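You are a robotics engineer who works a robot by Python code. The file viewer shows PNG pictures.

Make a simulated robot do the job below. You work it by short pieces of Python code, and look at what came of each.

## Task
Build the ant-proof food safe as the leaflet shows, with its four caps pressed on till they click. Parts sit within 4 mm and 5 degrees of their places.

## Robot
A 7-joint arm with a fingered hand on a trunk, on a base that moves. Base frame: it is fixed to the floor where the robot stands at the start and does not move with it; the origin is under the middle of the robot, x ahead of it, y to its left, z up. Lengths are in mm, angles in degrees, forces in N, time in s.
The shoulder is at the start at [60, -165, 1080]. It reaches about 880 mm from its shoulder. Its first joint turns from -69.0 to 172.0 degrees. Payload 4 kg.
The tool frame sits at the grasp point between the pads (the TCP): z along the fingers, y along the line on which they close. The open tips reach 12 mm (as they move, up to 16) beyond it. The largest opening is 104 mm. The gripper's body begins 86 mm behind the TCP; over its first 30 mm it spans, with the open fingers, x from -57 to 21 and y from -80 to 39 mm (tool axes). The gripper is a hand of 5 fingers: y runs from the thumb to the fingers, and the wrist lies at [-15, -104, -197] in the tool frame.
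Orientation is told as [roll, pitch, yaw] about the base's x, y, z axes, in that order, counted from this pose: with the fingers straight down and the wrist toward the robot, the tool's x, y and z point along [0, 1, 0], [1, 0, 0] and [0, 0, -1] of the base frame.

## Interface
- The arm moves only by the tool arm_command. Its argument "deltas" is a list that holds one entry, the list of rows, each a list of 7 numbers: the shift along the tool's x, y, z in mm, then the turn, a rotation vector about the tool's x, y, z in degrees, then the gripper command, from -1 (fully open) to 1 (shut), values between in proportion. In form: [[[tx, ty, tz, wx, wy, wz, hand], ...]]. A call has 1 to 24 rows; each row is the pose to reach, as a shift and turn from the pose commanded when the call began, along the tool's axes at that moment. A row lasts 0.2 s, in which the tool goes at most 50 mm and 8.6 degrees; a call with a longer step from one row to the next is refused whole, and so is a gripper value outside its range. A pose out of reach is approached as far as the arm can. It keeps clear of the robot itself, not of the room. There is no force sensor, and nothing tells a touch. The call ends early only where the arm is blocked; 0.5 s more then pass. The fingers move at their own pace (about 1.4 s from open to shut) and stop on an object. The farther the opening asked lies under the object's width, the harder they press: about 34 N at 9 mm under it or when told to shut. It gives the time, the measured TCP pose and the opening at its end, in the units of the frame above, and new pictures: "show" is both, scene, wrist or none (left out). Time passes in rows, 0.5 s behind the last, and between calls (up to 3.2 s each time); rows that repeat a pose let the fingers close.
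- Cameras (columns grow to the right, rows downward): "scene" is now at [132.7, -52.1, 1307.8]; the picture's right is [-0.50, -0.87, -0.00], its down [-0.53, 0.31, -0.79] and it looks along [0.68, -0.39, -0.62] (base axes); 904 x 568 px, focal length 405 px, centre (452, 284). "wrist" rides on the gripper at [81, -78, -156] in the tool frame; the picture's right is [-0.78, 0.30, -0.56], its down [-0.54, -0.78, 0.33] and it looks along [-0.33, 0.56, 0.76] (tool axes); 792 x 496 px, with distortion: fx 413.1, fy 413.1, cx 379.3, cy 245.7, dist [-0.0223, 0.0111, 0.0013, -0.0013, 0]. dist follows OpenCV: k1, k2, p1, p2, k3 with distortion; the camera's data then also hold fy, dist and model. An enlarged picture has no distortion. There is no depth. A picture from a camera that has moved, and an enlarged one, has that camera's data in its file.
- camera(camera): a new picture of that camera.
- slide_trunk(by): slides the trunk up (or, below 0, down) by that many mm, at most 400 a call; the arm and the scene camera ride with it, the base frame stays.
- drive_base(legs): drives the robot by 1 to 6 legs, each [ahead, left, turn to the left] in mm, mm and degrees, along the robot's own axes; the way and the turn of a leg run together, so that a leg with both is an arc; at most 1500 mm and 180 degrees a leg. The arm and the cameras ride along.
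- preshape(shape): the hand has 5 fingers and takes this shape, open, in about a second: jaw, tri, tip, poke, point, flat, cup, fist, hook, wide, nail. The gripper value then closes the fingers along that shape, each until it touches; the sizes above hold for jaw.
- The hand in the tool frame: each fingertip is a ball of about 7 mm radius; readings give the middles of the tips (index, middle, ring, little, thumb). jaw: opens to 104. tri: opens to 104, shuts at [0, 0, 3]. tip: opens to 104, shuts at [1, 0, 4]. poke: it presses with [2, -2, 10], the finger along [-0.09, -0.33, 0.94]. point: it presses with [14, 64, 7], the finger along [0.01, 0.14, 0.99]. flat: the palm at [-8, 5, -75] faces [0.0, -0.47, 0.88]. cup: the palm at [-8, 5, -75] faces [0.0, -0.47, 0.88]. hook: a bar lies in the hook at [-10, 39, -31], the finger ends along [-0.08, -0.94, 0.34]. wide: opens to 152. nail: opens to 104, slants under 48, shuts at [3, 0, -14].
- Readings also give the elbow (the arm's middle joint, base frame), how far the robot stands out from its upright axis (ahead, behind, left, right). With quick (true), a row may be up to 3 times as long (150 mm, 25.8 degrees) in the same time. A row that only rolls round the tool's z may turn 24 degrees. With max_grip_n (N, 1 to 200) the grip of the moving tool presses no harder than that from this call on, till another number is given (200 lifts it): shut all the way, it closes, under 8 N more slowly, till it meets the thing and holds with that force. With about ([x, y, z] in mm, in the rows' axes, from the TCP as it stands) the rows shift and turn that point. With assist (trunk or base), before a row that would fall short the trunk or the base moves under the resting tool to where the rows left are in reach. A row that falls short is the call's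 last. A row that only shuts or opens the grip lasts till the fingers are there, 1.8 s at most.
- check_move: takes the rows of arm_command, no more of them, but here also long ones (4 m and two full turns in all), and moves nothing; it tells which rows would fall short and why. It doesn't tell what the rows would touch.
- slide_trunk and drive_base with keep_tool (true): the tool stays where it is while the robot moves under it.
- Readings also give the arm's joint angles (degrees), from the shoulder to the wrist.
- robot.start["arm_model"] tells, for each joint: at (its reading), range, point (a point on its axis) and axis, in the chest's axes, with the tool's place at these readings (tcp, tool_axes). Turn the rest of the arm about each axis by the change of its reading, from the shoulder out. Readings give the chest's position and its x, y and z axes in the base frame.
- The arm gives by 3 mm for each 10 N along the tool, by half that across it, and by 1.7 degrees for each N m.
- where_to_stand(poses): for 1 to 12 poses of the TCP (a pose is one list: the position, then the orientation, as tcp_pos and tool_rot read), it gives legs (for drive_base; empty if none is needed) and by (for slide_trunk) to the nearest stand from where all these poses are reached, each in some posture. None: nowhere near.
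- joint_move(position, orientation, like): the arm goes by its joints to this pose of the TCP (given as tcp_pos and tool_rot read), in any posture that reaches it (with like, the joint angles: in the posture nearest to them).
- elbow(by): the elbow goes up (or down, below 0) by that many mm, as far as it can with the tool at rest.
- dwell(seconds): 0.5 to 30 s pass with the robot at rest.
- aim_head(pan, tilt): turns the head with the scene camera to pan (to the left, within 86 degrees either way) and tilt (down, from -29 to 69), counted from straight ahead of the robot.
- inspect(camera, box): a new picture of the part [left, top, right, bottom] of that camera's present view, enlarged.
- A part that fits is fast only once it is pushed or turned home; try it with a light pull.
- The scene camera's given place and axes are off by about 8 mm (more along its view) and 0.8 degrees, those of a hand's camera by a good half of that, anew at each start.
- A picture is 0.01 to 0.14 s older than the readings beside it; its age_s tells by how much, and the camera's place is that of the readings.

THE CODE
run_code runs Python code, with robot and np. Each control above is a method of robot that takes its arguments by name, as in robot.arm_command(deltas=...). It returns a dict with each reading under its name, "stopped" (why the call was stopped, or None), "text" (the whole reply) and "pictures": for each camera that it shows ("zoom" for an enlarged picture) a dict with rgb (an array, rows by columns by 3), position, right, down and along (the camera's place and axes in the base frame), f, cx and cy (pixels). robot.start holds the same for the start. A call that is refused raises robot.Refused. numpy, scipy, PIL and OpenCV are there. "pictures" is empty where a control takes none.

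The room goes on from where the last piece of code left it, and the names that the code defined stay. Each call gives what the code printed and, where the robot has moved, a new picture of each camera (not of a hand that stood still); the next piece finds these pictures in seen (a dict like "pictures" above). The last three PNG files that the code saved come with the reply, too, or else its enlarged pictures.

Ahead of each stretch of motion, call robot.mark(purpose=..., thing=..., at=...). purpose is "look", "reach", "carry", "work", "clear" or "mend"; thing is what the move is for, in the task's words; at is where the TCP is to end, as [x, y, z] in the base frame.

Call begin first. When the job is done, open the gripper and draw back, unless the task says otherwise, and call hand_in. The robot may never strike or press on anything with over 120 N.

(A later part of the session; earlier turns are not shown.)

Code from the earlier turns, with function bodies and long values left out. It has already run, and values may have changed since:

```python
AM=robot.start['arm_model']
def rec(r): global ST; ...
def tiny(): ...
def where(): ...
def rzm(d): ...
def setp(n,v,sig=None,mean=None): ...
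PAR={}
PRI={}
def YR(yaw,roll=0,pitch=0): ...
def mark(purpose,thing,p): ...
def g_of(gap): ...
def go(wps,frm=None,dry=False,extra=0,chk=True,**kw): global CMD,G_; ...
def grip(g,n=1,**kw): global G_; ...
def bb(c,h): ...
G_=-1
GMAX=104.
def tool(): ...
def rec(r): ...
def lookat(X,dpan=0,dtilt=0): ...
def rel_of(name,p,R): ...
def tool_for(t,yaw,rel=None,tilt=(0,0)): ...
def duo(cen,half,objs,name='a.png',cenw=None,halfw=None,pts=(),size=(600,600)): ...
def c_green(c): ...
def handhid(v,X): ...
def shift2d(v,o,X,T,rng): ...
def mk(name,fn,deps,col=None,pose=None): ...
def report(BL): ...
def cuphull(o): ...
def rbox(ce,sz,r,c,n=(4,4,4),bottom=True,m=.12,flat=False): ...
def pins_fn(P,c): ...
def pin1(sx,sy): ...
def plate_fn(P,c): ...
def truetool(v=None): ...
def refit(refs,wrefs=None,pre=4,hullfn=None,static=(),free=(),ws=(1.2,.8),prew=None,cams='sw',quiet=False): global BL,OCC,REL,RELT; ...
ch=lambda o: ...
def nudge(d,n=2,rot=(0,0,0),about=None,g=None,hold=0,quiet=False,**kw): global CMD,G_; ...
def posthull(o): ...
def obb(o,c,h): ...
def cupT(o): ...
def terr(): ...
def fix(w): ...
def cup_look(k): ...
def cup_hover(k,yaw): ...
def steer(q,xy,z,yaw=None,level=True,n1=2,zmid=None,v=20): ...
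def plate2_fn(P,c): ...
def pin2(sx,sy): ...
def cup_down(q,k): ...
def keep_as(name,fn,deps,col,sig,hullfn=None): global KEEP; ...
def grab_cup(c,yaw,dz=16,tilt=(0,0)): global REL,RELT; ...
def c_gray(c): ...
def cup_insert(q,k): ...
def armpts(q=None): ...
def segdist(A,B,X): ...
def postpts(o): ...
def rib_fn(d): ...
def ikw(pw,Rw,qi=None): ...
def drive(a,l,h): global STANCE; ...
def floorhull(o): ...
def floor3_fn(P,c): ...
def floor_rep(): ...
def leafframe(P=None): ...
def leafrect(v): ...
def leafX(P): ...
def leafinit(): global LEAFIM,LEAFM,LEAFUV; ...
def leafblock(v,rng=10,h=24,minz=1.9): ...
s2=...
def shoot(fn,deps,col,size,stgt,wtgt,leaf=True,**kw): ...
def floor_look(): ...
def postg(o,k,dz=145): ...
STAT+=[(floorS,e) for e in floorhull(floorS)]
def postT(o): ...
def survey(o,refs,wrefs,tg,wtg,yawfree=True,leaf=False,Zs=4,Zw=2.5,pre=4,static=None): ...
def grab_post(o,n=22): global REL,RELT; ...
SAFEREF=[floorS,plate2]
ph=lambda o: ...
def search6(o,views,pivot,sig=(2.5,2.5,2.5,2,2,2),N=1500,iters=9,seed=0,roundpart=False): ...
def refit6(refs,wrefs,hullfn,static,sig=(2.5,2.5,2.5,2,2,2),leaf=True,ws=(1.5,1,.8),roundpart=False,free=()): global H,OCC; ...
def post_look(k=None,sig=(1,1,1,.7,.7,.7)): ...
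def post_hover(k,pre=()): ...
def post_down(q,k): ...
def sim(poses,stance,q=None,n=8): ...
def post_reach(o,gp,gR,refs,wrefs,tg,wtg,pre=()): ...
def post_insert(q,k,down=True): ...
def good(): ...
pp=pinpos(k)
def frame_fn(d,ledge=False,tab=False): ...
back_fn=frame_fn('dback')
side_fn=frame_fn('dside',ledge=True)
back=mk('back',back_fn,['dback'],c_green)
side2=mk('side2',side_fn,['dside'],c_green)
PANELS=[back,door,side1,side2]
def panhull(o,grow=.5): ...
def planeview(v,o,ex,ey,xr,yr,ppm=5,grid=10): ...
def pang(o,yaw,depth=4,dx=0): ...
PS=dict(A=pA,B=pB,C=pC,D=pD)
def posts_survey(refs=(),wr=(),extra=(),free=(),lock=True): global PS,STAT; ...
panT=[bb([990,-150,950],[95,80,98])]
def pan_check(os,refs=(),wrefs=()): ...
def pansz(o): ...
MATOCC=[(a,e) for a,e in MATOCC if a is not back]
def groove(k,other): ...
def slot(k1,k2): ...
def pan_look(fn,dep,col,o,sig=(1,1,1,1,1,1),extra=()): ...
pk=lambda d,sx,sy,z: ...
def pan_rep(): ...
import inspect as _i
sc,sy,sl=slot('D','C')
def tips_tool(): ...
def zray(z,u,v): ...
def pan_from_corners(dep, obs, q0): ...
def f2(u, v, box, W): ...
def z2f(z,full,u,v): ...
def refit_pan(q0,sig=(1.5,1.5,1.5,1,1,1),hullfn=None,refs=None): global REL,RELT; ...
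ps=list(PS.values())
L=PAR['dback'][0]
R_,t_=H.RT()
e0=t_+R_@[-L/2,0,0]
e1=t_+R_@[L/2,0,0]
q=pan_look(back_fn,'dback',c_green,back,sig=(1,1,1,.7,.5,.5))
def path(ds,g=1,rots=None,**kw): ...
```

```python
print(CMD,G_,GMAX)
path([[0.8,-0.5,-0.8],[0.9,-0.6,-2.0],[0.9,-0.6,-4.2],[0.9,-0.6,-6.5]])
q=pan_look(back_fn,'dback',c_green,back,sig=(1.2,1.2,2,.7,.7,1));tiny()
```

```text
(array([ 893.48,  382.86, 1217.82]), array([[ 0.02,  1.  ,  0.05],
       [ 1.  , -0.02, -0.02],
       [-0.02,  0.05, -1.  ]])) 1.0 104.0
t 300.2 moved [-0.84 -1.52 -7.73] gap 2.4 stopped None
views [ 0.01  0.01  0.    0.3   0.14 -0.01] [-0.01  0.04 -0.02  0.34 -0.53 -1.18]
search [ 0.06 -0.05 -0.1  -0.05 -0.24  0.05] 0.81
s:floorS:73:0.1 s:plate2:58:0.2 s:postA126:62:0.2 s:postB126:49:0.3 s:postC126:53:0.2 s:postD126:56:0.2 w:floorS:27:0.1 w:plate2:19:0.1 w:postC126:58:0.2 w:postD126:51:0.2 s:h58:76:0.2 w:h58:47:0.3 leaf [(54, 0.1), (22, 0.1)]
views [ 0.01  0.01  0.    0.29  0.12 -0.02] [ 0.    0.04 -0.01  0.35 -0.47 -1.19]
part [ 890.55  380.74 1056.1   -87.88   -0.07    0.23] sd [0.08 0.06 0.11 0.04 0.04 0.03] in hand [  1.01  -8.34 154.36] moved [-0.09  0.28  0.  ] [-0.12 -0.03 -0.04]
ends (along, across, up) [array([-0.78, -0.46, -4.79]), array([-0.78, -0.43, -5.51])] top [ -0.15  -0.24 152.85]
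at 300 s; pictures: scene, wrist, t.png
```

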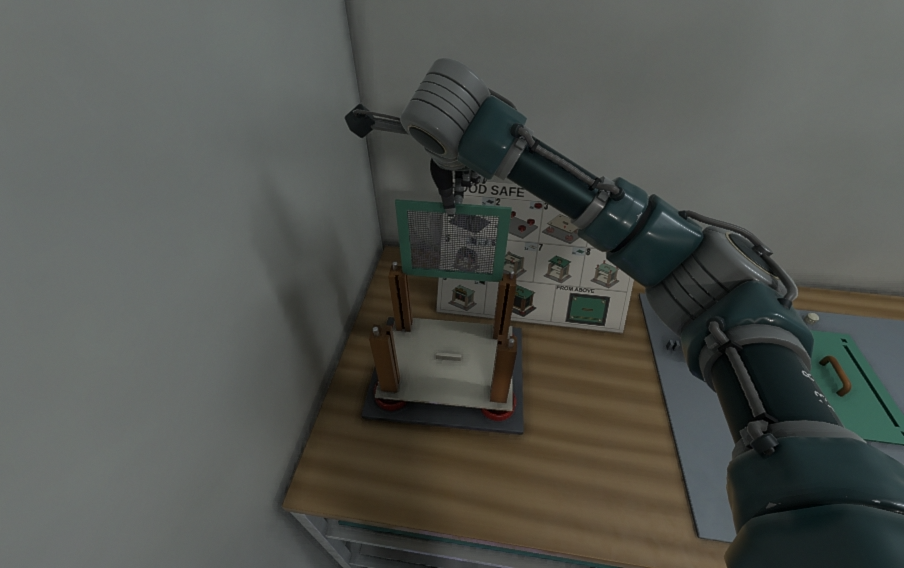

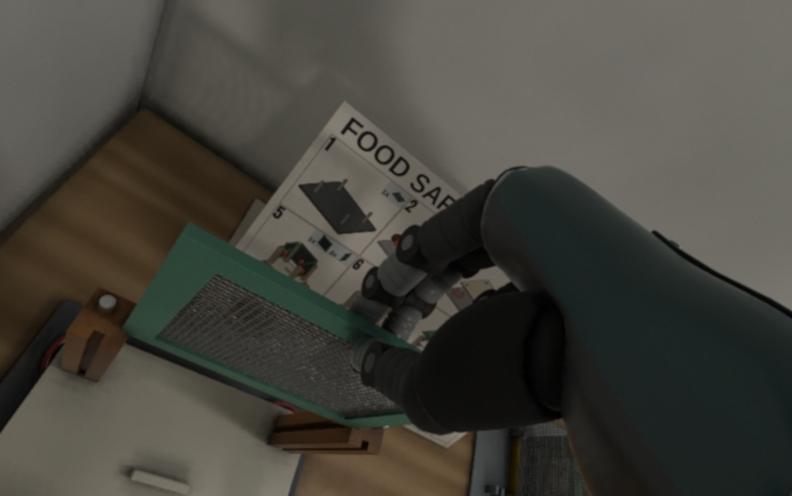

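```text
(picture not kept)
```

```python
def vdown(D,v=55,lat=(0,0),acc=3):
    # smooth vertical offsets
    n=max(2,int(np.ceil(abs(D)/(v*.2)))+acc-1);wts=np.ones(n)
    for i in range(acc-1):
        if i<n: wts[i]=min(wts[i],(i+1)/acc);wts[n-1-i]=min(wts[n-1-i],(i+1)/acc)
    s=np.cumsum(wts)/wts.sum();return [[lat[0]*x,lat[1]*x,D*x] for x in s]
path(vdown(-148,60,(0.2,0.1)))
q=pan_look(back_fn,'dback',c_green,back,sig=(1.5,1.5,3,.7,1,1))
duo(sc+[0,0,-70],130,[H]+list(PS.values()),cenw=sc+[0,0,-60],halfw=130)
```

```text
t 303.9 moved [  -0.13   -2.59 -146.74] gap 2.0 stopped None
views [ 0.01  0.02 -0.    0.04  0.13  0.16] [ 0.01  0.01 -0.02 -0.87 -0.28 -0.85]
search [ 0.61  0.23 -0.41  0.55 -1.61 -0.09] 0.57
s:floorS:57:0.3 s:plate2:58:0.1 s:postA126:62:0.2 s:postB126:48:0.3 s:postC126:35:1.7 s:postD126:51:0.2 w:floorS:7:0.3 w:plate2:9:0.1 w:postC126:16:0.9 w:postD126:54:0.4 s:h59:27:0.3 w:h59:34:0.7 leaf [(38, 0.2), (23, 0.2)]
views [ 0.01  0.03 -0.    0.03  0.15  0.17] [ 0.01  0.01 -0.02 -0.87 -0.28 -0.85]
part [895.12 378.69 908.52 -88.59   1.73   0.02] sd [0.09 0.36 0.21 0.09 0.05 0.14] in hand [  0.82  -3.4  154.36] moved [-0.19  4.93 -0.  ] [-1.79 -0.17  0.79]
ends (along, across, up) [array([   1.45,    5.14, -152.7 ]), array([   1.44,    2.96, -152.76])] top [ 1.44 -0.73  5.2 ]
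at 304 s; pictures: scene, wrist, a.png
```

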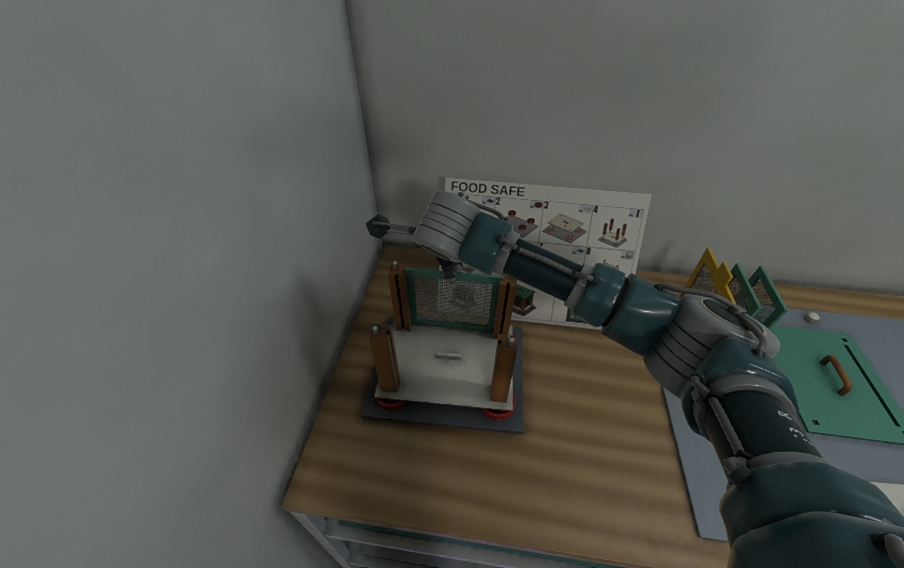

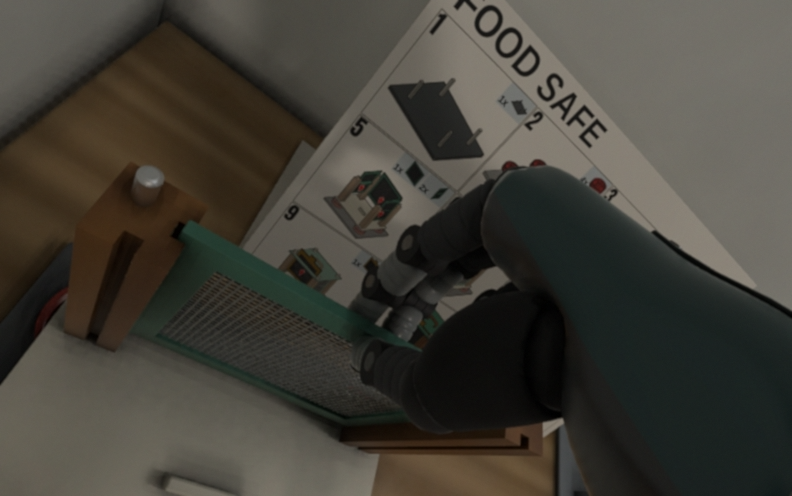

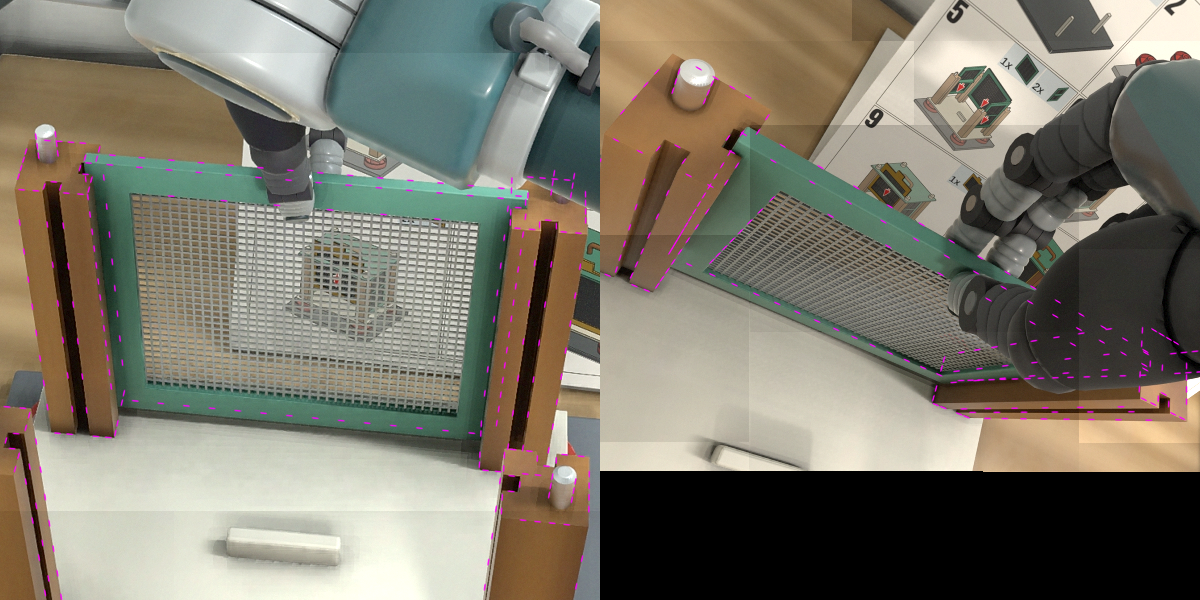

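```python
path([[0.2,0.7,-2],[0.3,1.3,-5],[0.3,1.3,-7.6]])
PRI['dback']=(PAR['dback'].copy(),np.array([.01]*6))
q0=np.array([sc[0],sc[1],901.2,sy,0,0])
q=pan_look(back_fn,'dback',c_green,back,sig=(.5,.5,1,.3,.3,.3))
q=refit_pan(q0,sig=(.6,.6,1,.3,.3,.3))
duo(sc+[0,0,-70],130,[H]+list(PS.values()),cenw=sc+[0,0,-60],halfw=130)
print(ST['joint angles'],where(),PAR['side1'],PAR['side2'],PAR['door'],PANELS if 'PANELS' in globals() else None)
```

```text
t 304.9 moved [ 1.88  4.58 -7.42] gap 2.0 stopped None
views [ 0.02  0.02 -0.01  0.18  0.22  0.23] [ 0.09  0.01 -0.06  1.61  2.13 -0.52]
search [-0.3   0.13  0.85 -0.05  0.21  0.3 ] 0.65
s:floorS:57:0.2 s:plate2:58:0.1 s:postA126:62:0.3 s:postB126:48:0.3 s:postC126:32:0.2 s:postD126:53:0.2 w:floorS:7:0.4 w:plate2:9:0.4 w:postC126:16:0.4 w:postD126:54:0.4 s:h60:34:0.7 w:h60:34:0.7 leaf [(39, 0.2), (24, 0.2)]
views [ 0.02  0.02 -0.01  0.15  0.18  0.22] [ 0.1   0.01 -0.06  1.6   2.15 -0.51]
part [895.24 379.99 903.13 -88.16   1.64  -0.02] sd [0.09 0.39 0.18 0.09 0.03 0.15] in hand [  0.65  -4.64 152.66] moved [-0.17 -1.24 -1.7 ] [ 0.21 -0.04 -0.36]
ends (along, across, up) [array([   0.15,    4.65, -158.14]), array([   0.15,    3.79, -158.09])] top [ 0.08 -0.31 -0.18]
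views [ 0.02  0.02 -0.01  0.18  0.22  0.23] [ 0.09  0.01 -0.06  1.61  2.14 -0.52]
search [ 0.63  0.28  0.76  0.38 -1.19  0.03] 0.63
s:floorS:57:0.2 s:plate2:58:0.1 s:postA126:62:0.3 s:postB126:48:0.3 s:postC126:32:0.2 s:postD126:53:0.2 w:floorS:7:0.4 w:plate2:9:0.4 w:postC126:17:0.4 w:postD126:53:0.4 s:h60:33:0.7 w:h60:34:0.5 leaf [(39, 0.1), (24, 0.3)]
views [ 0.03  0.02 -0.01  0.13  0.32  0.26] [ 0.08  0.   -0.07  1.66  2.09 -0.54]
part [894.79 382.34 901.81 -87.61   1.22   0.85] sd [0.09 0.43 0.18 0.09 0.03 0.16] in hand [  3.02  -5.14 153.98] moved [ 2.41  3.82 -0.41] [-1.2   0.93 -0.21]
ends (along, across, up) [array([  -2.2 ,    3.41, -158.12]), array([  -2.22,    4.3 , -160.77])] top [ 0.14  0.49 -1.5 ]
robot T [248.  280.7] 15.0 chest [ 253.11  279.07 1348.7 ] tcp T [ 894.15  382.46 1056.  ] rot [ -0.8  -2.7 -24.4] yawT -0.9 gap 2.0 q [ 62.  27. -68.  90.  27. -86.  70.] elbow [ 655.   81. 1213.] t 304.9 None
[62.5, 27.0, -67.5, 89.5, 27.3, -85.8, 70.4] None [ 991.96 -175.81  858.8    -0.05    1.46   -0.07] [ 992.11 -220.79  858.74   -0.05    1.44   -0.08] [ 991.86 -130.58  858.9     0.01   -1.08   -0.06] [<Obj object at 0x7f511aac0ec0>, <Obj object at 0x7f511aac27b0>, <Obj object at 0x7f511aac1d30>, <Obj object at 0x7f511aac1da0>]
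at 305 s; pictures: scene, wrist, a.png
```

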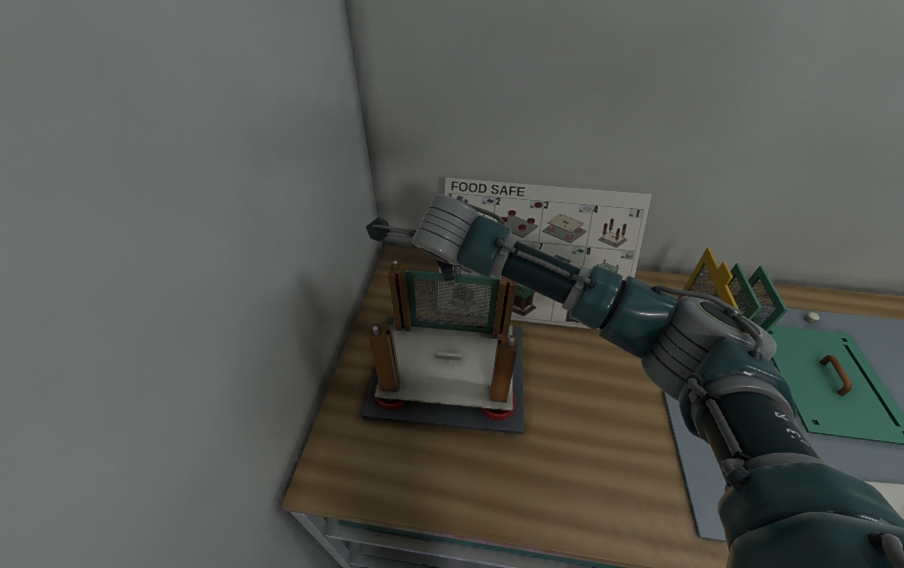

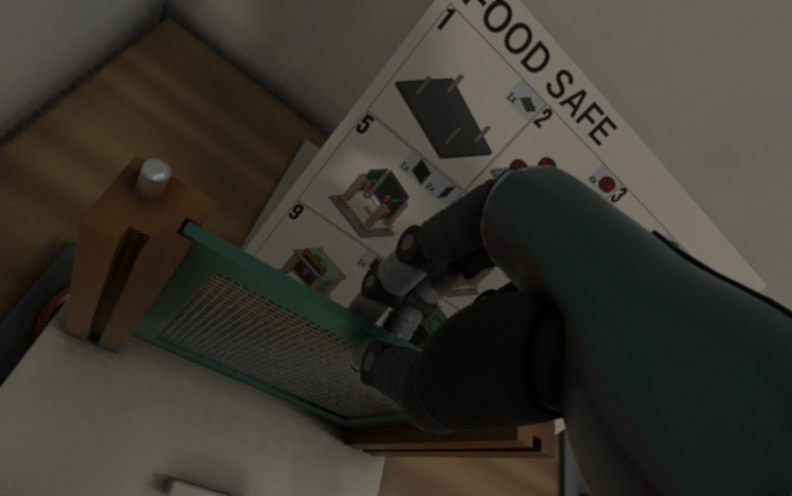

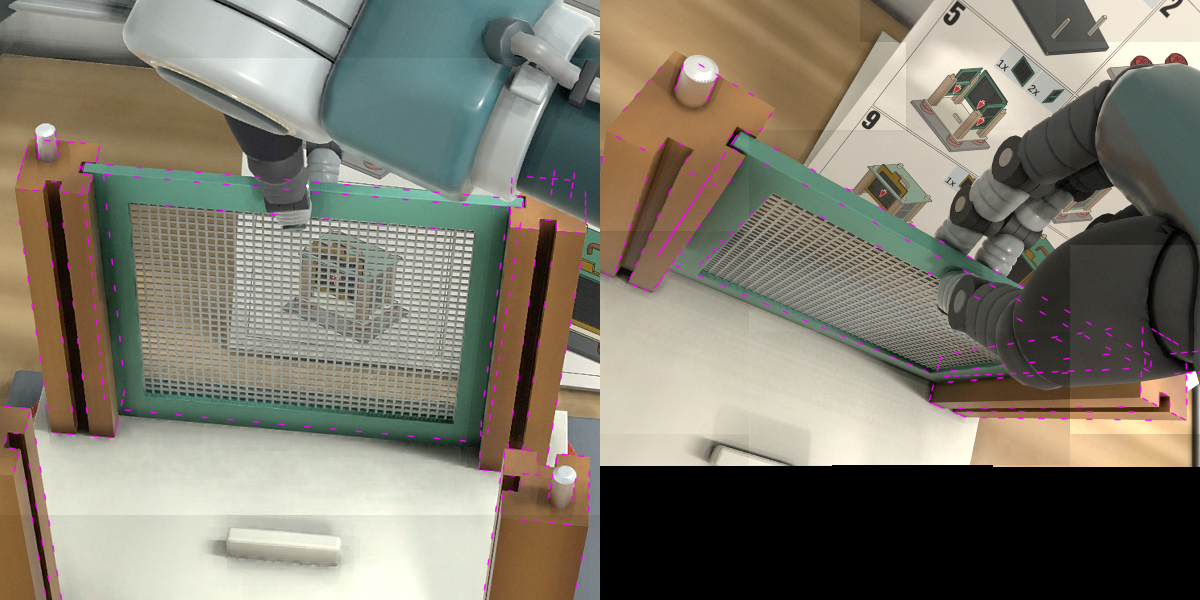

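```python
setp('backS',[sc[0],sc[1],901.1,sy,0,0],[.6,.6,.3,.3,.3,.2]);backS=mk('backS',back_fn,['dback'],c_green)
STAT.extend([(backS,e) for e in panhull(backS)])
PANELS=[o for o in PANELS if o is not back];MATOCC=[(a,e) for a,e in MATOCC if a is not back]
for d in('dside','ddoor'): print(PRI[d])
gp,gR=pang(side2,90);print(gp)
p,R=tool()
q1=sim([(p,R),(p+[0,0,70],R),(p+[-30,-60,90],YR(40))],(248,281,15,1349))
def moved(p,R,s0,s1):
    d=rzm(s1[2]-s0[2]);return np.r_[s1[:2],0]+d@(np.array(p)-np.r_[s0[:2],0]),d@R
pp,RR=moved(p+[-30,-60,90],YR(40),(248,281,15),(250,-150,25))
q2=sim([(pp,RR),(gp+[0,0,60],gR),(gp,gR),(gp+[0,0,45],gR),(gp+[-100,60,250],gR)],(250,-150,25,1349),q1)
s2=slot('A','D');print(s2)
pp,RR=moved(gp+[-100,60,250],gR,(250,-150,25),(250,290,15))
q3=sim([(pp,RR),(s2[0]+[0,0,175],YR(92)),(s2[0]+[0,0,-6],YR(92))],(250,290,15,1349),q2)
```

```text
(array([119.55,   5.32, 158.69,  17.9 ,  16.19,  16.  ,  85.83,  12.16,  82.63,   6.  ]), array([0.3, 0.3, 0.3, 0.3, 0.3, 0.3, 0.3, 0.3, 0.3, 0.3]))
(array([178.,   5., 170.,  16.,  26.,  16.,  40.,  19.]), array([2., 1., 2., 3., 5., 0., 5., 3.]))
[ 991.89 -224.68 1013.38]
Traceback (most recent call last):
  File "code122", line 7, in <module>
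    q1=sim([(p,R),(p+[0,0,70],R),(p+[-30,-60,90],YR(40))],(248,281,15,1349))
  File "code82", line 10, in sim
    q,e,m=ik(Rc.T@(pp-c),Rc.T@RR,q,30);mm=min(mm,m);ee=max(ee,e)
          ~~^^^^^^^^^^^^^^^^^^^^^^^^^^
  File "code10", line 21, in ik
    pp,RR,J,P=fkJ(q)
              ~~~^^^
  File "code10", line 14, in fkJ
    Ri=_rv(AX[i],np.radians(q[i]-q0[i]))
                                 ~~^^^
IndexError: index 6 is out of bounds for axis 0 with size 6
at 305 s; pictures: none, as the robot has not moved
```

```python
import dis,types
def gl_used(code):
    s={i.argval for i in dis.get_instructions(code) if i.opname=='LOAD_GLOBAL'}
    for c in code.co_consts:
        if isinstance(c,types.CodeType): s|=gl_used(c)
    return s
used={}
for k,f in list(globals().items()):
    if isinstance(f,types.FunctionType) and f.__globals__ is globals():
        for n in gl_used(f.__code__):
            if n in globals() and not callable(globals()[n]) and not isinstance(globals()[n],types.ModuleType): used.setdefault(n,[]).append(k)
print({k:v[:3] for k,v in used.items()})
print(AM.keys() if hasattr(AM,'keys') else AM)
print(str(AM)[:600])
```

```text
{'robot': ['zoom', 'mosaic', 'mark'], 'TA0': ['fk', 'fkJ'], 'q0': ['fk', 'fkJ', 'ik'], 'PT': ['fk', 'fkJ'], 'AX': ['fk', 'fkJ'], 'TCP0': ['fk', 'fkJ'], 'R0': ['rpy2R', 'R2rpy', 'YR'], 'TH': ['T2B', 'B2T', 'leg_to'], 'RNG': ['ik'], 'ST': ['leg_to', 'where', 'go'], 'PAR': ['setp', 'stT', 'campose'], 'PRI': ['setp', 'prep', 'solve'], 'SC': ['stT', 'drive', '_prep0'], 'OCC': ['measure', 'search6'], 'PB': ['add'], 'VIEWS': ['allv', '_snap0', '_prep0'], 'zm': ['onmat'], 'STANCE': ['tool', 'W2B_', '_snap0'], 'RT': ['W2B_', 'sense', 'drive'], 'GMAX': ['g_of'], 'CMD': ['go', 'nudge'], 'OKTXT': ['go'], 'G_': ['go', 'nudge'], 'WC': ['sense',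 'tool_rep'], 'HE': ['sense'], 'HEC': ['tool_rep'], 'LOG': ['_rec0'], 'pins': ['pinpos'], 'REL': ['tool_for', 'part_yaw_for', 'locate'], 'BL': ['locate', 'refit', 'keep_as'], 'H': ['locate', 'refit', 'keep_as'], 'V': ['locate', 'duo', 'refit'], 'NH': ['locate', '_shoot0'], 'VW': ['locate', 'duo', 'truetool'], 'HANDPOLY': ['handhid'], 'HET': ['truetool'], 'LBL': ['refit'], 'RELT': ['refit', 'cup_insert', 'refit6'], 'leafS': ['shoot'], 'STAT': ['cup_look', 'keep_as', 'floor_look'], 'pinT': ['cup_look'], 'BASEREF': ['cup_look', 'floor_look'], 'PINH': ['cup_look', 'cup_hover', 'cup_insert'], 'cupsz': ['cup_look'], 'KEEP': ['keep_as'], 'FREE': ['keep_as'], 'b0': ['floor_look'], 'floorsz': ['floor_look'], 'FT': ['floor_rep'], 'LPP': ['leafrect', 'leafblock'], 'LEAFM': ['leafX'], 'V5': ['leafX', 'leafinit', 'leafblock'], 'LEAFUV': ['leafinit', 'leafblock'], 'LEAFIM': ['leafinit', 'leafblock'], 'MATOCC': ['survey', 'post_reach', 'pan_check'], 'PY': ['post_look', 'post_hover', 'post_insert'], 'BY': ['post_look', 'post_hover', 'post_insert'], 'postsz': ['post_look'], 'floorS': ['post_look', 'pan_look'], 'SAFEREF': ['post_look', 'posts_survey', 'pan_look'], 'safeT': ['post_look', 'posts_survey', 'pan_look'], 'FZ': ['post_down', 'posts_survey'], 'PS': ['posts_survey', 'groove', 'pan_look'], 'gR': ['pan_check'], 'panT': ['pan_check'], 'gp': ['pan_check'], 'sy': ['pan_look', 'pan_rep'], 'sc': ['pan_look', 'pan_rep']}
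dict_keys(['at', 'range', 'point', 'axis', 'slides', 'tcp', 'tool_axes'])
{'at': [27.27, 122.42, 7.15, 111.46, 118.85, -75.37, 22.46], 'range': [[-66.0, 170.0], [-23.0, 147.0], [-147.0, 147.0], [2.0, 144.0], [-164.0, 164.0], [-115.0, 115.0], [-172.0, 172.0]], 'point': [[59.3, -91.1, 0.3], [59.3, -161.1, 0.5], [34.2, -247.1, 49.4], [-7.6, -446.2, 174.5], [82.5, -423.3, 221.7], [270.9, -342.3, 294.6], [304.0, -342.6, 250.7]], 'axis': [[0.0, -1.0, 0.0036], [-0.8886, -0.0016, -0.4587], [-0.2459, -0.8424, 0.4794], [-0.4948, 0.5344, 0.6853], [0.8657, 0.3721, 0.3349], [0.3053, -0.9226, 0.2358], [0.6024, -0.0046, -0.7981]], 'slides': [False, False, False, False, False, Fals
at 305 s; pictures: none, as the robot has not moved
```

```python
q0=np.array(AM['at'],float)
RESERVED=set(used)
p,R=tool()
qa=sim([(p,R),(p+[0,0,70],R),(p+[-30,-60,90],YR(40))],(248,281,15,1349))
def moved(p,R,s0,s1):
    d=rzm(s1[2]-s0[2]);return np.r_[s1[:2],0]+d@(np.array(p)-np.r_[s0[:2],0]),d@R
pp,RR=moved(p+[-30,-60,90],YR(40),(248,281,15),(250,-150,25))
qb=sim([(pp,RR),(gp+[0,0,60],gR),(gp,gR),(gp+[0,0,45],gR),(gp+[-100,60,250],gR)],(250,-150,25,1349),qa)
s2=slot('A','D');print(s2)
pp,RR=moved(gp+[-100,60,250],gR,(250,-150,25),(250,290,15))
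qc=sim([(pp,RR),(s2[0]+[0,0,175],YR(92)),(s2[0]+[0,0,-6],YR(92))],(250,290,15,1349),qb)
```

```text
[ 894.  384. 1055.] q [64, 27, -70, 89, 29, -85, 72] margin 30 err 0.0 elbow [ 661.   77. 1220.]
[ 894.  384. 1125.] q [82, 30, -84, 91, 44, -84, 78] margin 30 err 0.0 elbow [ 683.   69. 1309.]
[ 864.  324. 1145.] q [78, 48, -76, 100, 67, -64, 28] margin 34 err 0.0 elbow [ 643.  -35. 1307.]
[ 849.   -1. 1145.] q [78, 48, -75, 100, 67, -64, 28] margin 44 err 0.0 elbow [ 693. -393. 1304.]
[ 992. -225. 1073.] q [69, 45, -53, 38, 101, -83, -79] margin 32 err 0.0 elbow [ 691. -382. 1272.]
[ 992. -225. 1013.] q [64, 40, -45, 30, 94, -82, -86] margin 28 err 0.0 elbow [ 689. -359. 1244.]
[ 992. -225. 1058.] q [66, 43, -45, 37, 94, -85, -80] margin 29 err 0.0 elbow [ 689. -374. 1258.]
[ 892. -165. 1263.] q [83, 58, -58, 77, 107, -88, -44] margin 27 err 0.0 elbow [ 671. -447. 1336.]
(array([ 817.28,  477.19, 1061.24]), np.float64(2.133578204865537), np.float64(122.10034091187738))
[ 880.  164. 1263.] q [84, 59, -60, 77, 108, -87, -44] margin 28 err 0.0 elbow [ 612.  -76. 1339.]
[ 817.  477. 1236.] q [86, 25, -68, 78, 98, -75, -26] margin 31 err 0.0 elbow [ 692.  104. 1335.]
[ 817.  477. 1055.] q [66, 25, -68, 77, 86, -64, -34] margin 42 err 0.0 elbow [ 670.  100. 1230.]
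at 305 s; pictures: none, as the robot has not moved
```

```python
p,R=tool()
mark('clear','back panel',p+[-30,-60,90])
grip(g_of(12))
go([dict(p=p+[0,0,50],R=R,v=80),dict(p=p+[-30,-60,90],R=YR(40),v=150)])
mark('reach','side panel',gp)
drive(250,-150,25);lookat([992,-190,960])
go([dict(p=gp+[-10,20,75],R=gR,v=200),dict(p=gp+[0,0,19],R=gR,v=70)])
pan_check(PANELS)
duo(gp-[0,0,40],90,PANELS,cenw=gp-[0,0,30],halfw=80)
```

```text
gap 10.9 tips [[9.1, 13.3, 3.8], [-9.3, 12.9, 4.4], [-25.1, -8.0, -59.3], [-36.1, -8.0, -64.8], [0.3, -14.3, 3.0]] tcp [ 893.8   383.91 1055.06] None
t 309.5 tcp [ 864.07  321.4  1146.79] err [ 0.23 -2.52  1.58] rot err [-0.29 -0.22 -0.03] gap 11.8 q [68, 46, -60, 101, 61, -72, 25] elb z 1264.5
robot T [ 254.1 -154.4] 25.3 chest [ 262.9  -154.48 1347.3 ] tcp T [ 857.97   -7.29 1145.6 ] rot [-0.3  0.  26.8] yawT 50.3 gap 11.8 q [ 68.  46. -60. 100.  62. -72.  24.] elbow [ 691. -389. 1263.] t 312.9 None
t 317.8 tcp [ 992.81 -223.91 1031.75] err [ 0.92  0.77 -0.63] rot err [ 0.05 -0.27 -0.15] gap 11.8 q [64, 45, -51, 41, 100, -80, -79] elb z 1251.6
s:door:89:0.5 s:side1:82:0.5 s:side2:75:0.5 w:door:47:0.7 w:side1:50:0.3 w:side2:78:0.6 leaf [(86, 0.2), (51, 0.2)]
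views [-0.01 -0.02  0.    0.18 -0.15  0.37] [ 0.11 -0.1  -0.04  0.26  0.15  0.37]
grip point in hand [ 0.98 -1.18 18.08] [ 0.07  0.17 -0.03] [[9.1, 13.3, 3.8], [-8.5, 12.6, 4.1], [-24.5, -7.4, -54.6], [-36.0, -7.8, -61.5], [0.3, -14.3, 3.0]]
at 318 s; pictures: scene, wrist, a.png
```

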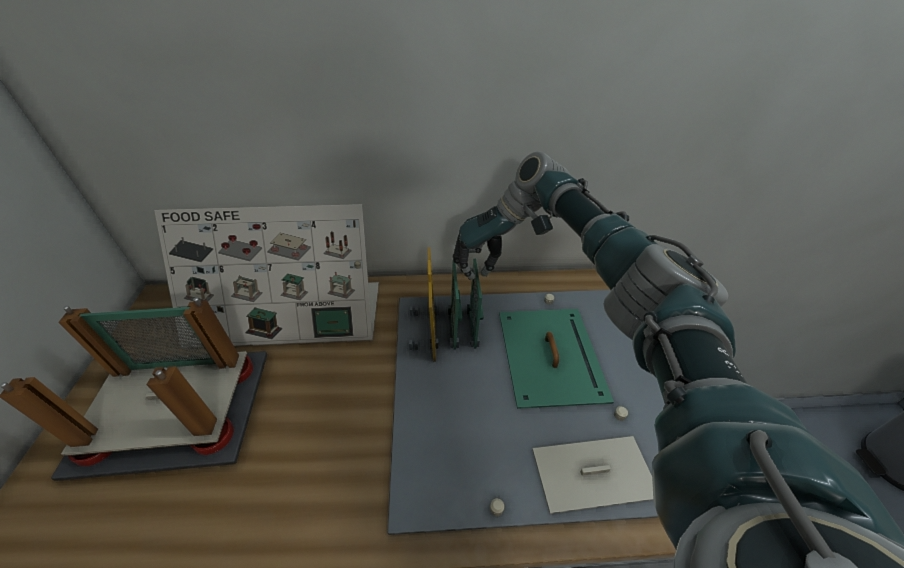

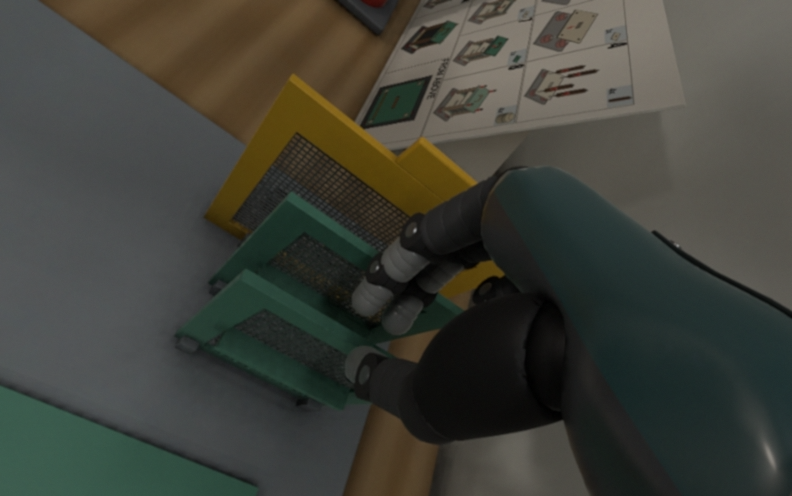

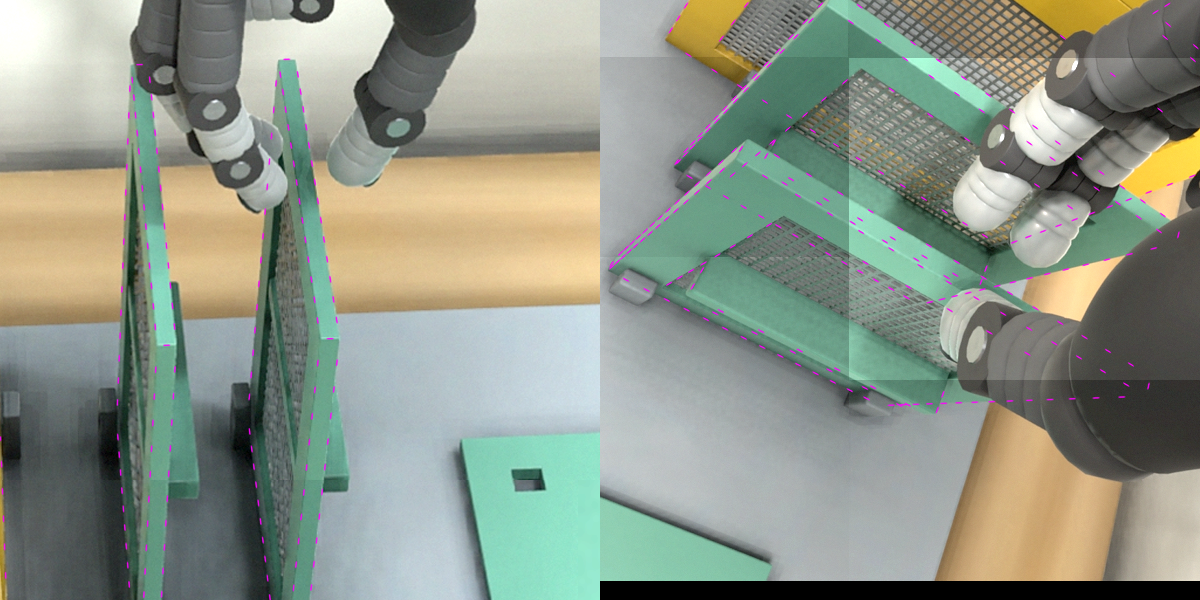

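```python
pt_,Rt_=truetool();d=gp-pt_;print(d)
path([[d[0]*.6,d[1]*.6,d[2]*.25],[d[0],d[1],d[2]*.6],[d[0],d[1],d[2]*.9],d],g=g_of(12))
grip(1,max_grip_n=12)
shoot(None,None,None,None,panT+[bb(tool()[0],45)],[bb(tool()[0]-[0,0,50],[90,50,50])],Zs=6,leaf=True)
PANELS=[o for o in PANELS if o is not side2]
refit(PANELS,PANELS,static=MATOCC,pre=2.5)
RELT=rel_of('side2',*truetool());REL=rel_of('side2',*tool());print(RELT)
MATOCC=[(a,e) for a,e in MATOCC if a is not side2]
mark('carry','side panel',s2[0]+[0,0,-6])
path(vdown(45,70),g=1)
print(np.array(ST['fingertips'])[[0,1,4]].tolist(),ST['finger_gap'])
shoot(side_fn,['dside'],c_green,pansz(side2),panT,[bb(tool()[0]-[0,0,100],[90,70,90])],Zs=6,Zw=3)
q=refit6(PANELS,PANELS,panhull,MATOCC,(2,2,2,2,2,2))
duo(tool()[0]-[0,0,70],110,PANELS+[H])
```

```text
[ -0.93  -1.16 -18.08]
t 319.0 moved [ -2.34  -0.61 -18.29] gap 11.8 stopped None
gap 1.8 tips [[8.2, 6.6, 3.8], [-8.9, 7.7, 4.2], [-25.5, -6.6, -59.3], [-35.3, -6.4, -65.8], [-0.2, -8.9, 3.1]] tcp [ 990.43 -224.42 1013.58] None
s:door:90:0.5 s:side1:85:0.5 w:door:46:0.6 w:side1:40:0.2 leaf [(86, 0.2), (43, 0.2)]
views [-0.01 -0.01  0.    0.03 -0.11  0.33] [ 0.02  0.07 -0.06  0.52 -0.3   0.23]
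(array([[-1.  ,  0.  , -0.  ],
       [ 0.  ,  1.  , -0.02],
       [ 0.  , -0.02, -1.  ]]), array([ -0.74,   2.8 , 155.21]))
t 322.0 moved [ 4.04 -0.7  45.3 ] gap 2.1 stopped None
[[8.2, 6.6, 3.8], [-8.9, 7.7, 4.2], [-0.2, -8.9, 3.1]] 2.1
views [-0.01 -0.01 -0.   -0.07 -0.11  0.33] [ 0.08 -0.06 -0.01 -0.32 -1.87 -0.14]
search [-0.13  0.38  0.62 -1.5   1.02  1.21] 0.67
s:door:89:0.5 s:side1:85:0.4 w:door:49:0.6 w:side1:46:0.5 s:h61:73:0.3 w:h61:77:0.3 leaf [(86, 0.2), (62, 0.2)]
views [-0.01 -0.01 -0.   -0.07 -0.07  0.27] [ 0.07 -0.04 -0.01 -0.42 -1.96 -0.01]
part [ 991.26 -224.4   904.98    1.01   -0.04    0.92] sd [0.09 0.06 0.11 0.04 0.02 0.04] in hand [  2.2   -0.95 154.3 ] moved [ 2.94 -3.75 -0.91] [ 1.46  1.03 -1.12]
at 322 s; pictures: scene, wrist, a.png
```

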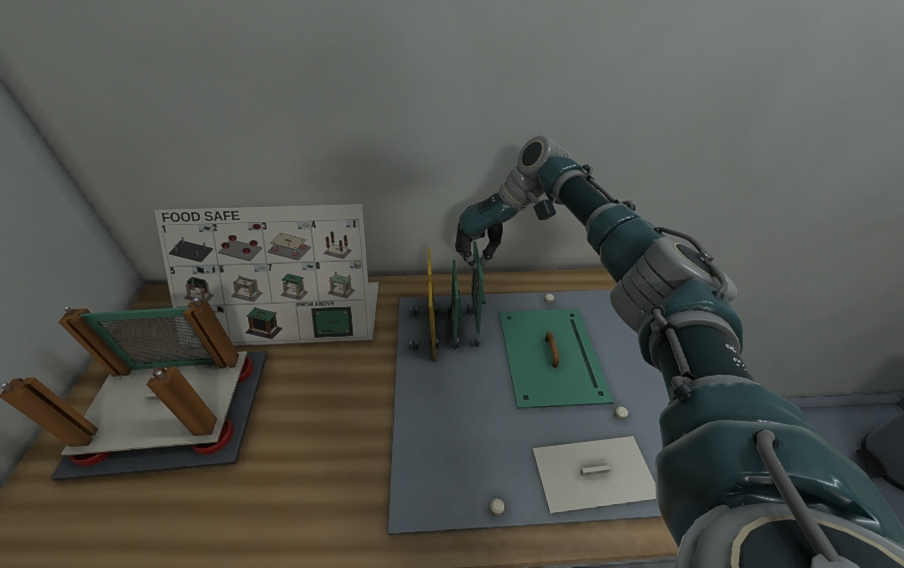

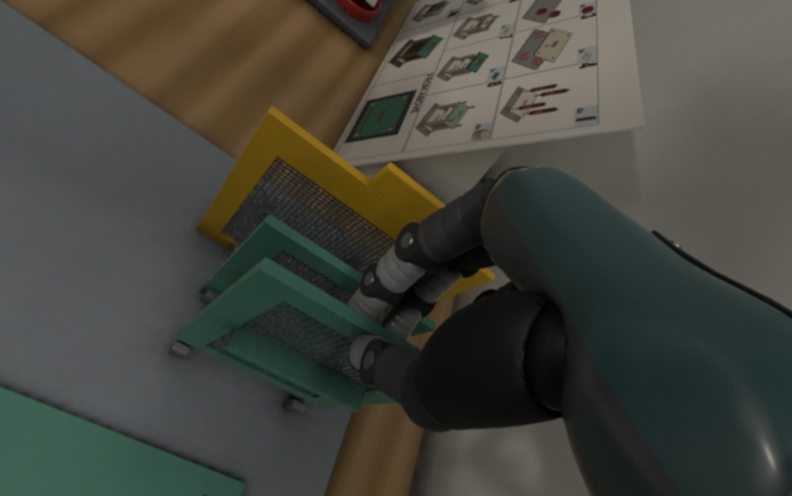

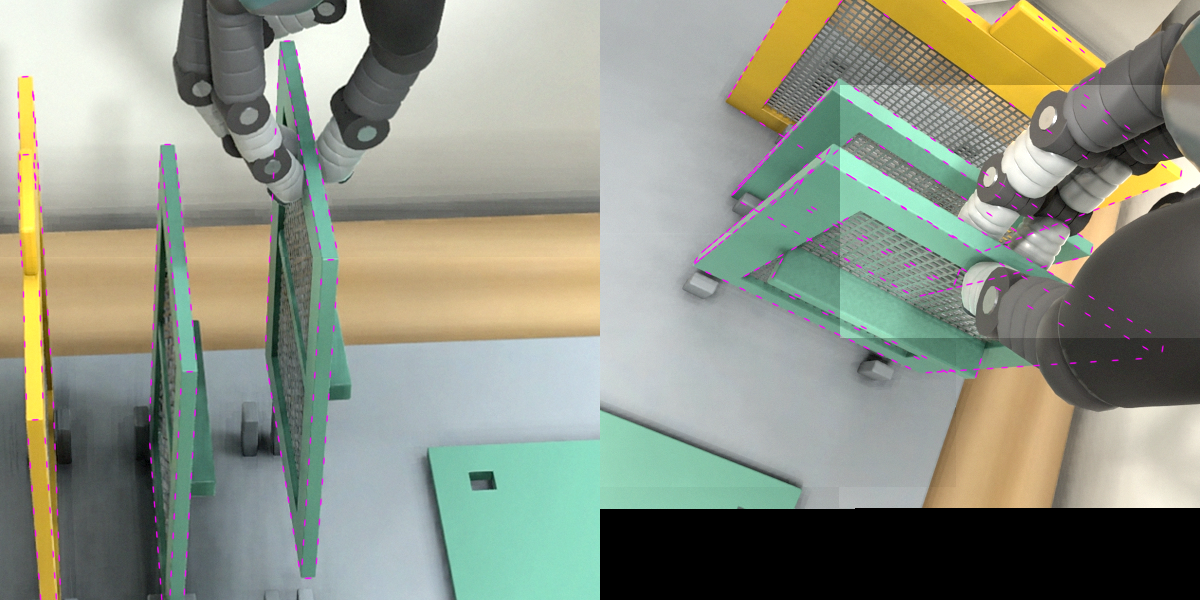

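```python
p,R=tool()
go([dict(p=p+[-25,0,110],R=R,v=120),dict(p=[840,-120,1268],R=YR(97),v=160)])
drive(250,290,15);lookat([820,400,1030])
sc,sy,sl=slot('A','D')
go([dict(tool_for([sc[0],sc[1],sc[2]+48],sy),v=170),dict(tool_for([sc[0],sc[1],sc[2]+22],sy),v=40)])
print(np.array(ST['fingertips'])[[0,1,4]].tolist(),ST['finger_gap'])
q=pan_look(side_fn,'dside',c_green,side2,sig=(3,3,1.5,3,2,2))
duo(sc+[0,0,70],130,[H]+list(PS.values()),cenw=sc+[0,0,60],halfw=130)
```

```text
t 325.0 tcp [ 838.24 -121.76 1268.49] err [-1.76 -1.76  0.49] rot err [-0.08  0.48  0.25] gap 2.1 q [76, 55, -48, 89, 105, -91, -36] elb z 1311.1
robot T [246.2 303.3] 14.7 chest [ 250.05  299.66 1348.5 ] tcp T [ 822.7   232.32 1269.9 ] rot [ 0.2  0.  63.5] yawT 87.0 gap 2.5 q [ 76.  55. -48.  89. 105. -91. -36.] elbow [ 612.  -50. 1313.] t 328.2 None
t 333.0 tcp [ 816.9   474.17 1235.13] err [-1.14 -2.15 -2.05] rot err [ 0.15 -0.01 -0.22] gap 1.5 q [80, 25, -58, 80, 90, -81, -25] elb z 1300.4
[[8.2, 6.3, 4.0], [-7.8, 7.0, 2.7], [0.3, -8.2, 2.5]] 1.5
views [ 0.01  0.02 -0.01  0.12  0.14  0.13] [-0.02 -0.03 -0.07  0.45 -0.23 -0.36]
search [ 0.37 -0.14  0.22 -0.63 -0.99  0.58] 0.63
s:floorS:56:0.2 s:plate2:53:0.2 s:postA126:50:0.2 s:postB126:41:0.3 s:postC126:47:0.2 s:postD126:32:0.2 w:floorS:25:0.4 w:plate2:25:0.2 w:postA126:60:0.3 w:postD126:36:0.2 s:h62:108:0.4 w:h62:66:0.6 leaf [(74, 0.1)]
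views [ 0.02  0.01 -0.01  0.16  0.16  0.12] [-0.02 -0.03 -0.07  0.47 -0.28 -0.38]
part [ 820.87  471.66 1081.78    2.42   -0.68   -1.  ] sd [0.12 0.05 0.15 0.03 0.02 0.05] in hand [ -0.61  -3.06 153.99] moved [-2.81 -2.11 -0.31] [ 0.71 -0.93 -0.53]
ends (along, across, up) [array([ 3.39, -5.96, 19.49]), array([ 3.37, -5.35, 21.58])] top [  0.61  -3.79 178.5 ]
at 333 s; pictures: scene, wrist, a.png
```

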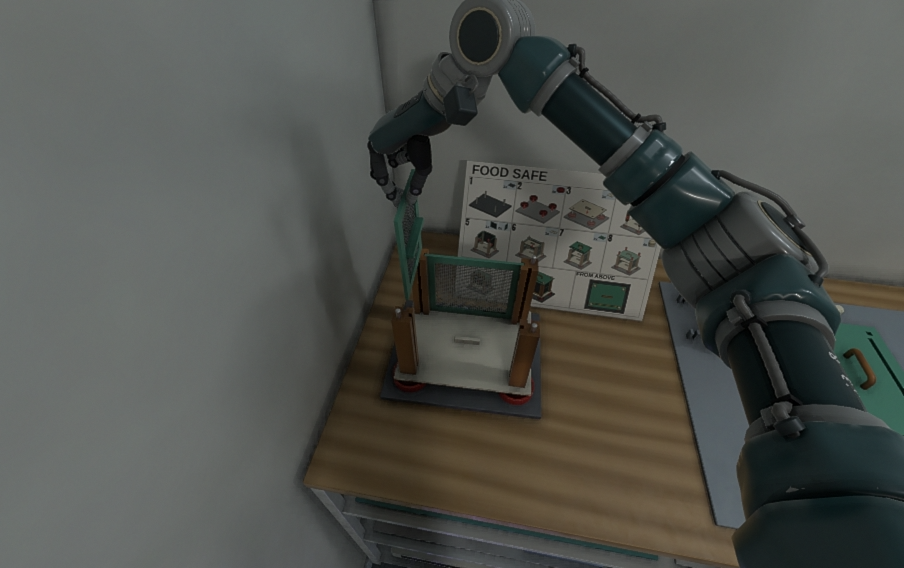

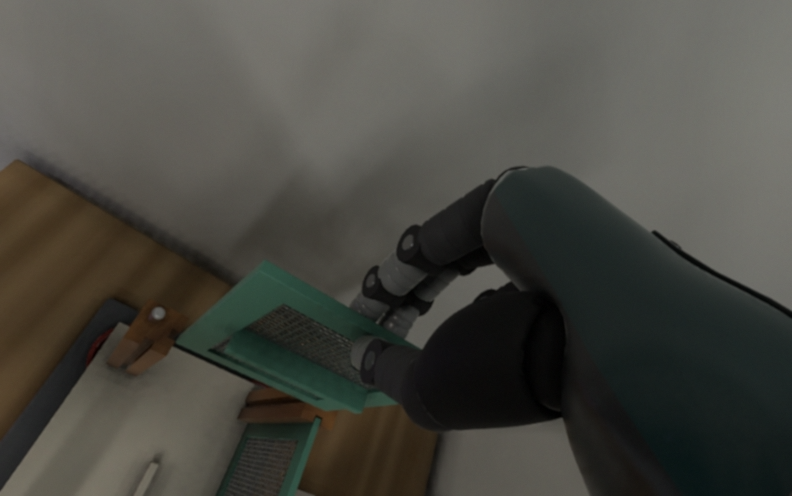

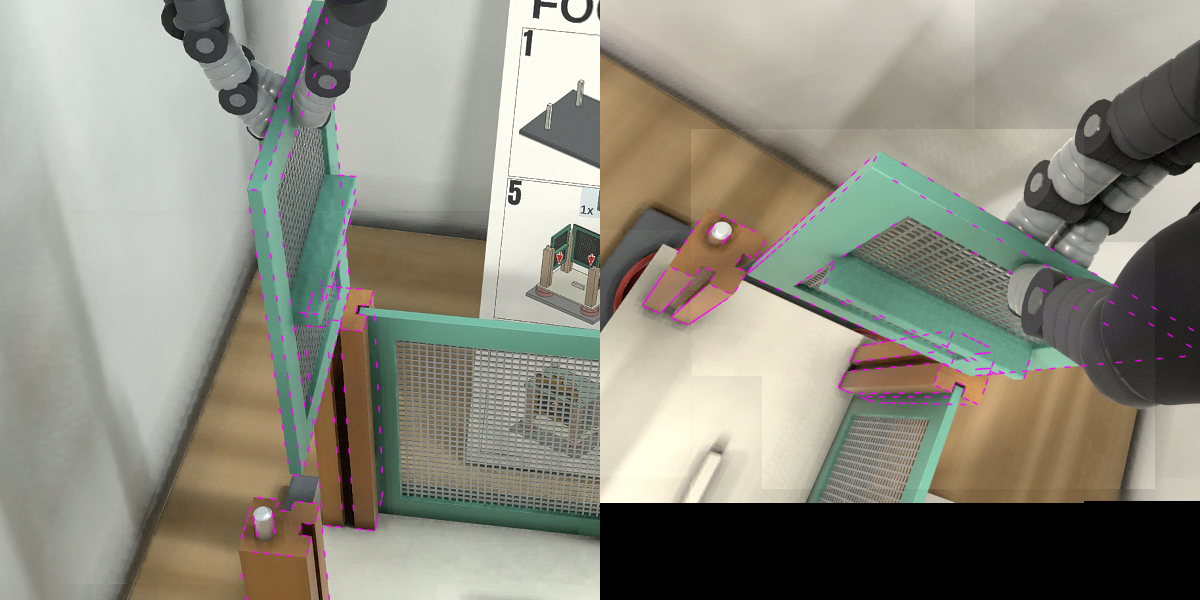

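```python
PRI['dside']=(PAR['dside'].copy(),np.array([.7,.4,.7,1,1,.01,1,1,1,.5]))
ps=list(PS.values())
q=refit6(SAFEREF+ps,None,panhull,STAT,(1,1,1,.5,.5,.5),free=['dside']);pan_rep();print(PAR['dside'])
steer(q,sc[:2],sc[2]+5,yaw=sy,v=22)
q=pan_look(side_fn,'dside',c_green,side2,sig=(1,1,1,.7,.5,.5))
def ends_pic():
    L=PAR[H.deps[0]][0];R_,t_=H.RT();ps=list(PS.values())
    for e,nm in((-1,'a.png'),(1,'b.png')):
        x=t_+R_@[e*L/2,0,0];duo(x,22,[H]+ps,name=nm,cenw=x,halfw=22,size=(450,450))
ends_pic()
```

```text
views [ 0.01  0.02 -0.01  0.13  0.14  0.13] [-0.01 -0.03 -0.07  0.42 -0.2  -0.37]
search [ 0.09  0.09 -0.13  0.06  0.01  0.14] 0.63
s:floorS:56:0.2 s:plate2:53:0.2 s:postA126:50:0.2 s:postB126:41:0.3 s:postC126:47:0.2 s:postD126:32:0.2 w:floorS:25:0.4 w:plate2:24:0.2 w:postA126:60:0.3 w:postD126:36:0.2 s:h62:108:0.2 w:h62:65:0.3 leaf [(74, 0.1)]
views [ 0.02  0.02 -0.01  0.14  0.15  0.13] [-0.02 -0.03 -0.07  0.44 -0.25 -0.39]
part [ 820.9   471.6  1081.91    2.42   -0.74   -0.97] sd [0.15 0.07 0.29 0.04 0.04 0.06] in hand [ -0.65  -3.11 153.85] moved [-0.04 -0.05 -0.14] [ 0.06  0.03 -0.  ]
ends (along, across, up) [array([ 3.42, -6.02, 19.66]), array([ 3.4 , -5.41, 21.68])] top [  0.72  -3.7  178.63]
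[119.55   5.23 158.3   17.71  15.74  16.    85.77  11.29  82.59   6.49]
t 334.4 tcp [ 816.72  477.92 1220.89] err [0.76 0.02 1.36] rot err [-0.29 -0.02  0.37] gap 1.5 q [78, 24, -58, 80, 90, -80, -25] elb z 1294.8
views [ 0.02  0.01 -0.    0.25  0.1   0.06] [-0.04  0.03 -0.03 -0.63 -0.52  0.64]
search [-0.26 -0.01  0.1   0.11 -0.31 -0.6 ] 0.68
s:floorS:56:0.3 s:plate2:51:0.2 s:postA126:50:0.2 s:postB126:42:0.4 s:postC126:47:0.3 s:postD126:34:0.2 w:floorS:26:0.4 w:plate2:23:0.1 w:postA126:57:0.3 w:postD126:41:0.3 s:h63:107:0.4 w:h63:68:0.5 leaf [(72, 0.1)]
views [ 0.02  0.01 -0.    0.24  0.13  0.05] [-0.06  0.03 -0.03 -0.58 -0.58  0.59]
part [ 818.23  477.01 1066.38    1.68   -0.27   -0.3 ] sd [0.11 0.05 0.14 0.03 0.02 0.05] in hand [ -1.15  -3.06 153.95] moved [-0.5   0.05  0.1 ] [-0.01 -0.26  0.75]
ends (along, across, up) [array([0.94, 0.26, 4.83]), array([ 0.93, -0.69,  5.45])] top [  0.12   0.53 163.13]
at 334 s; pictures: scene, wrist, a.png, b.png
```

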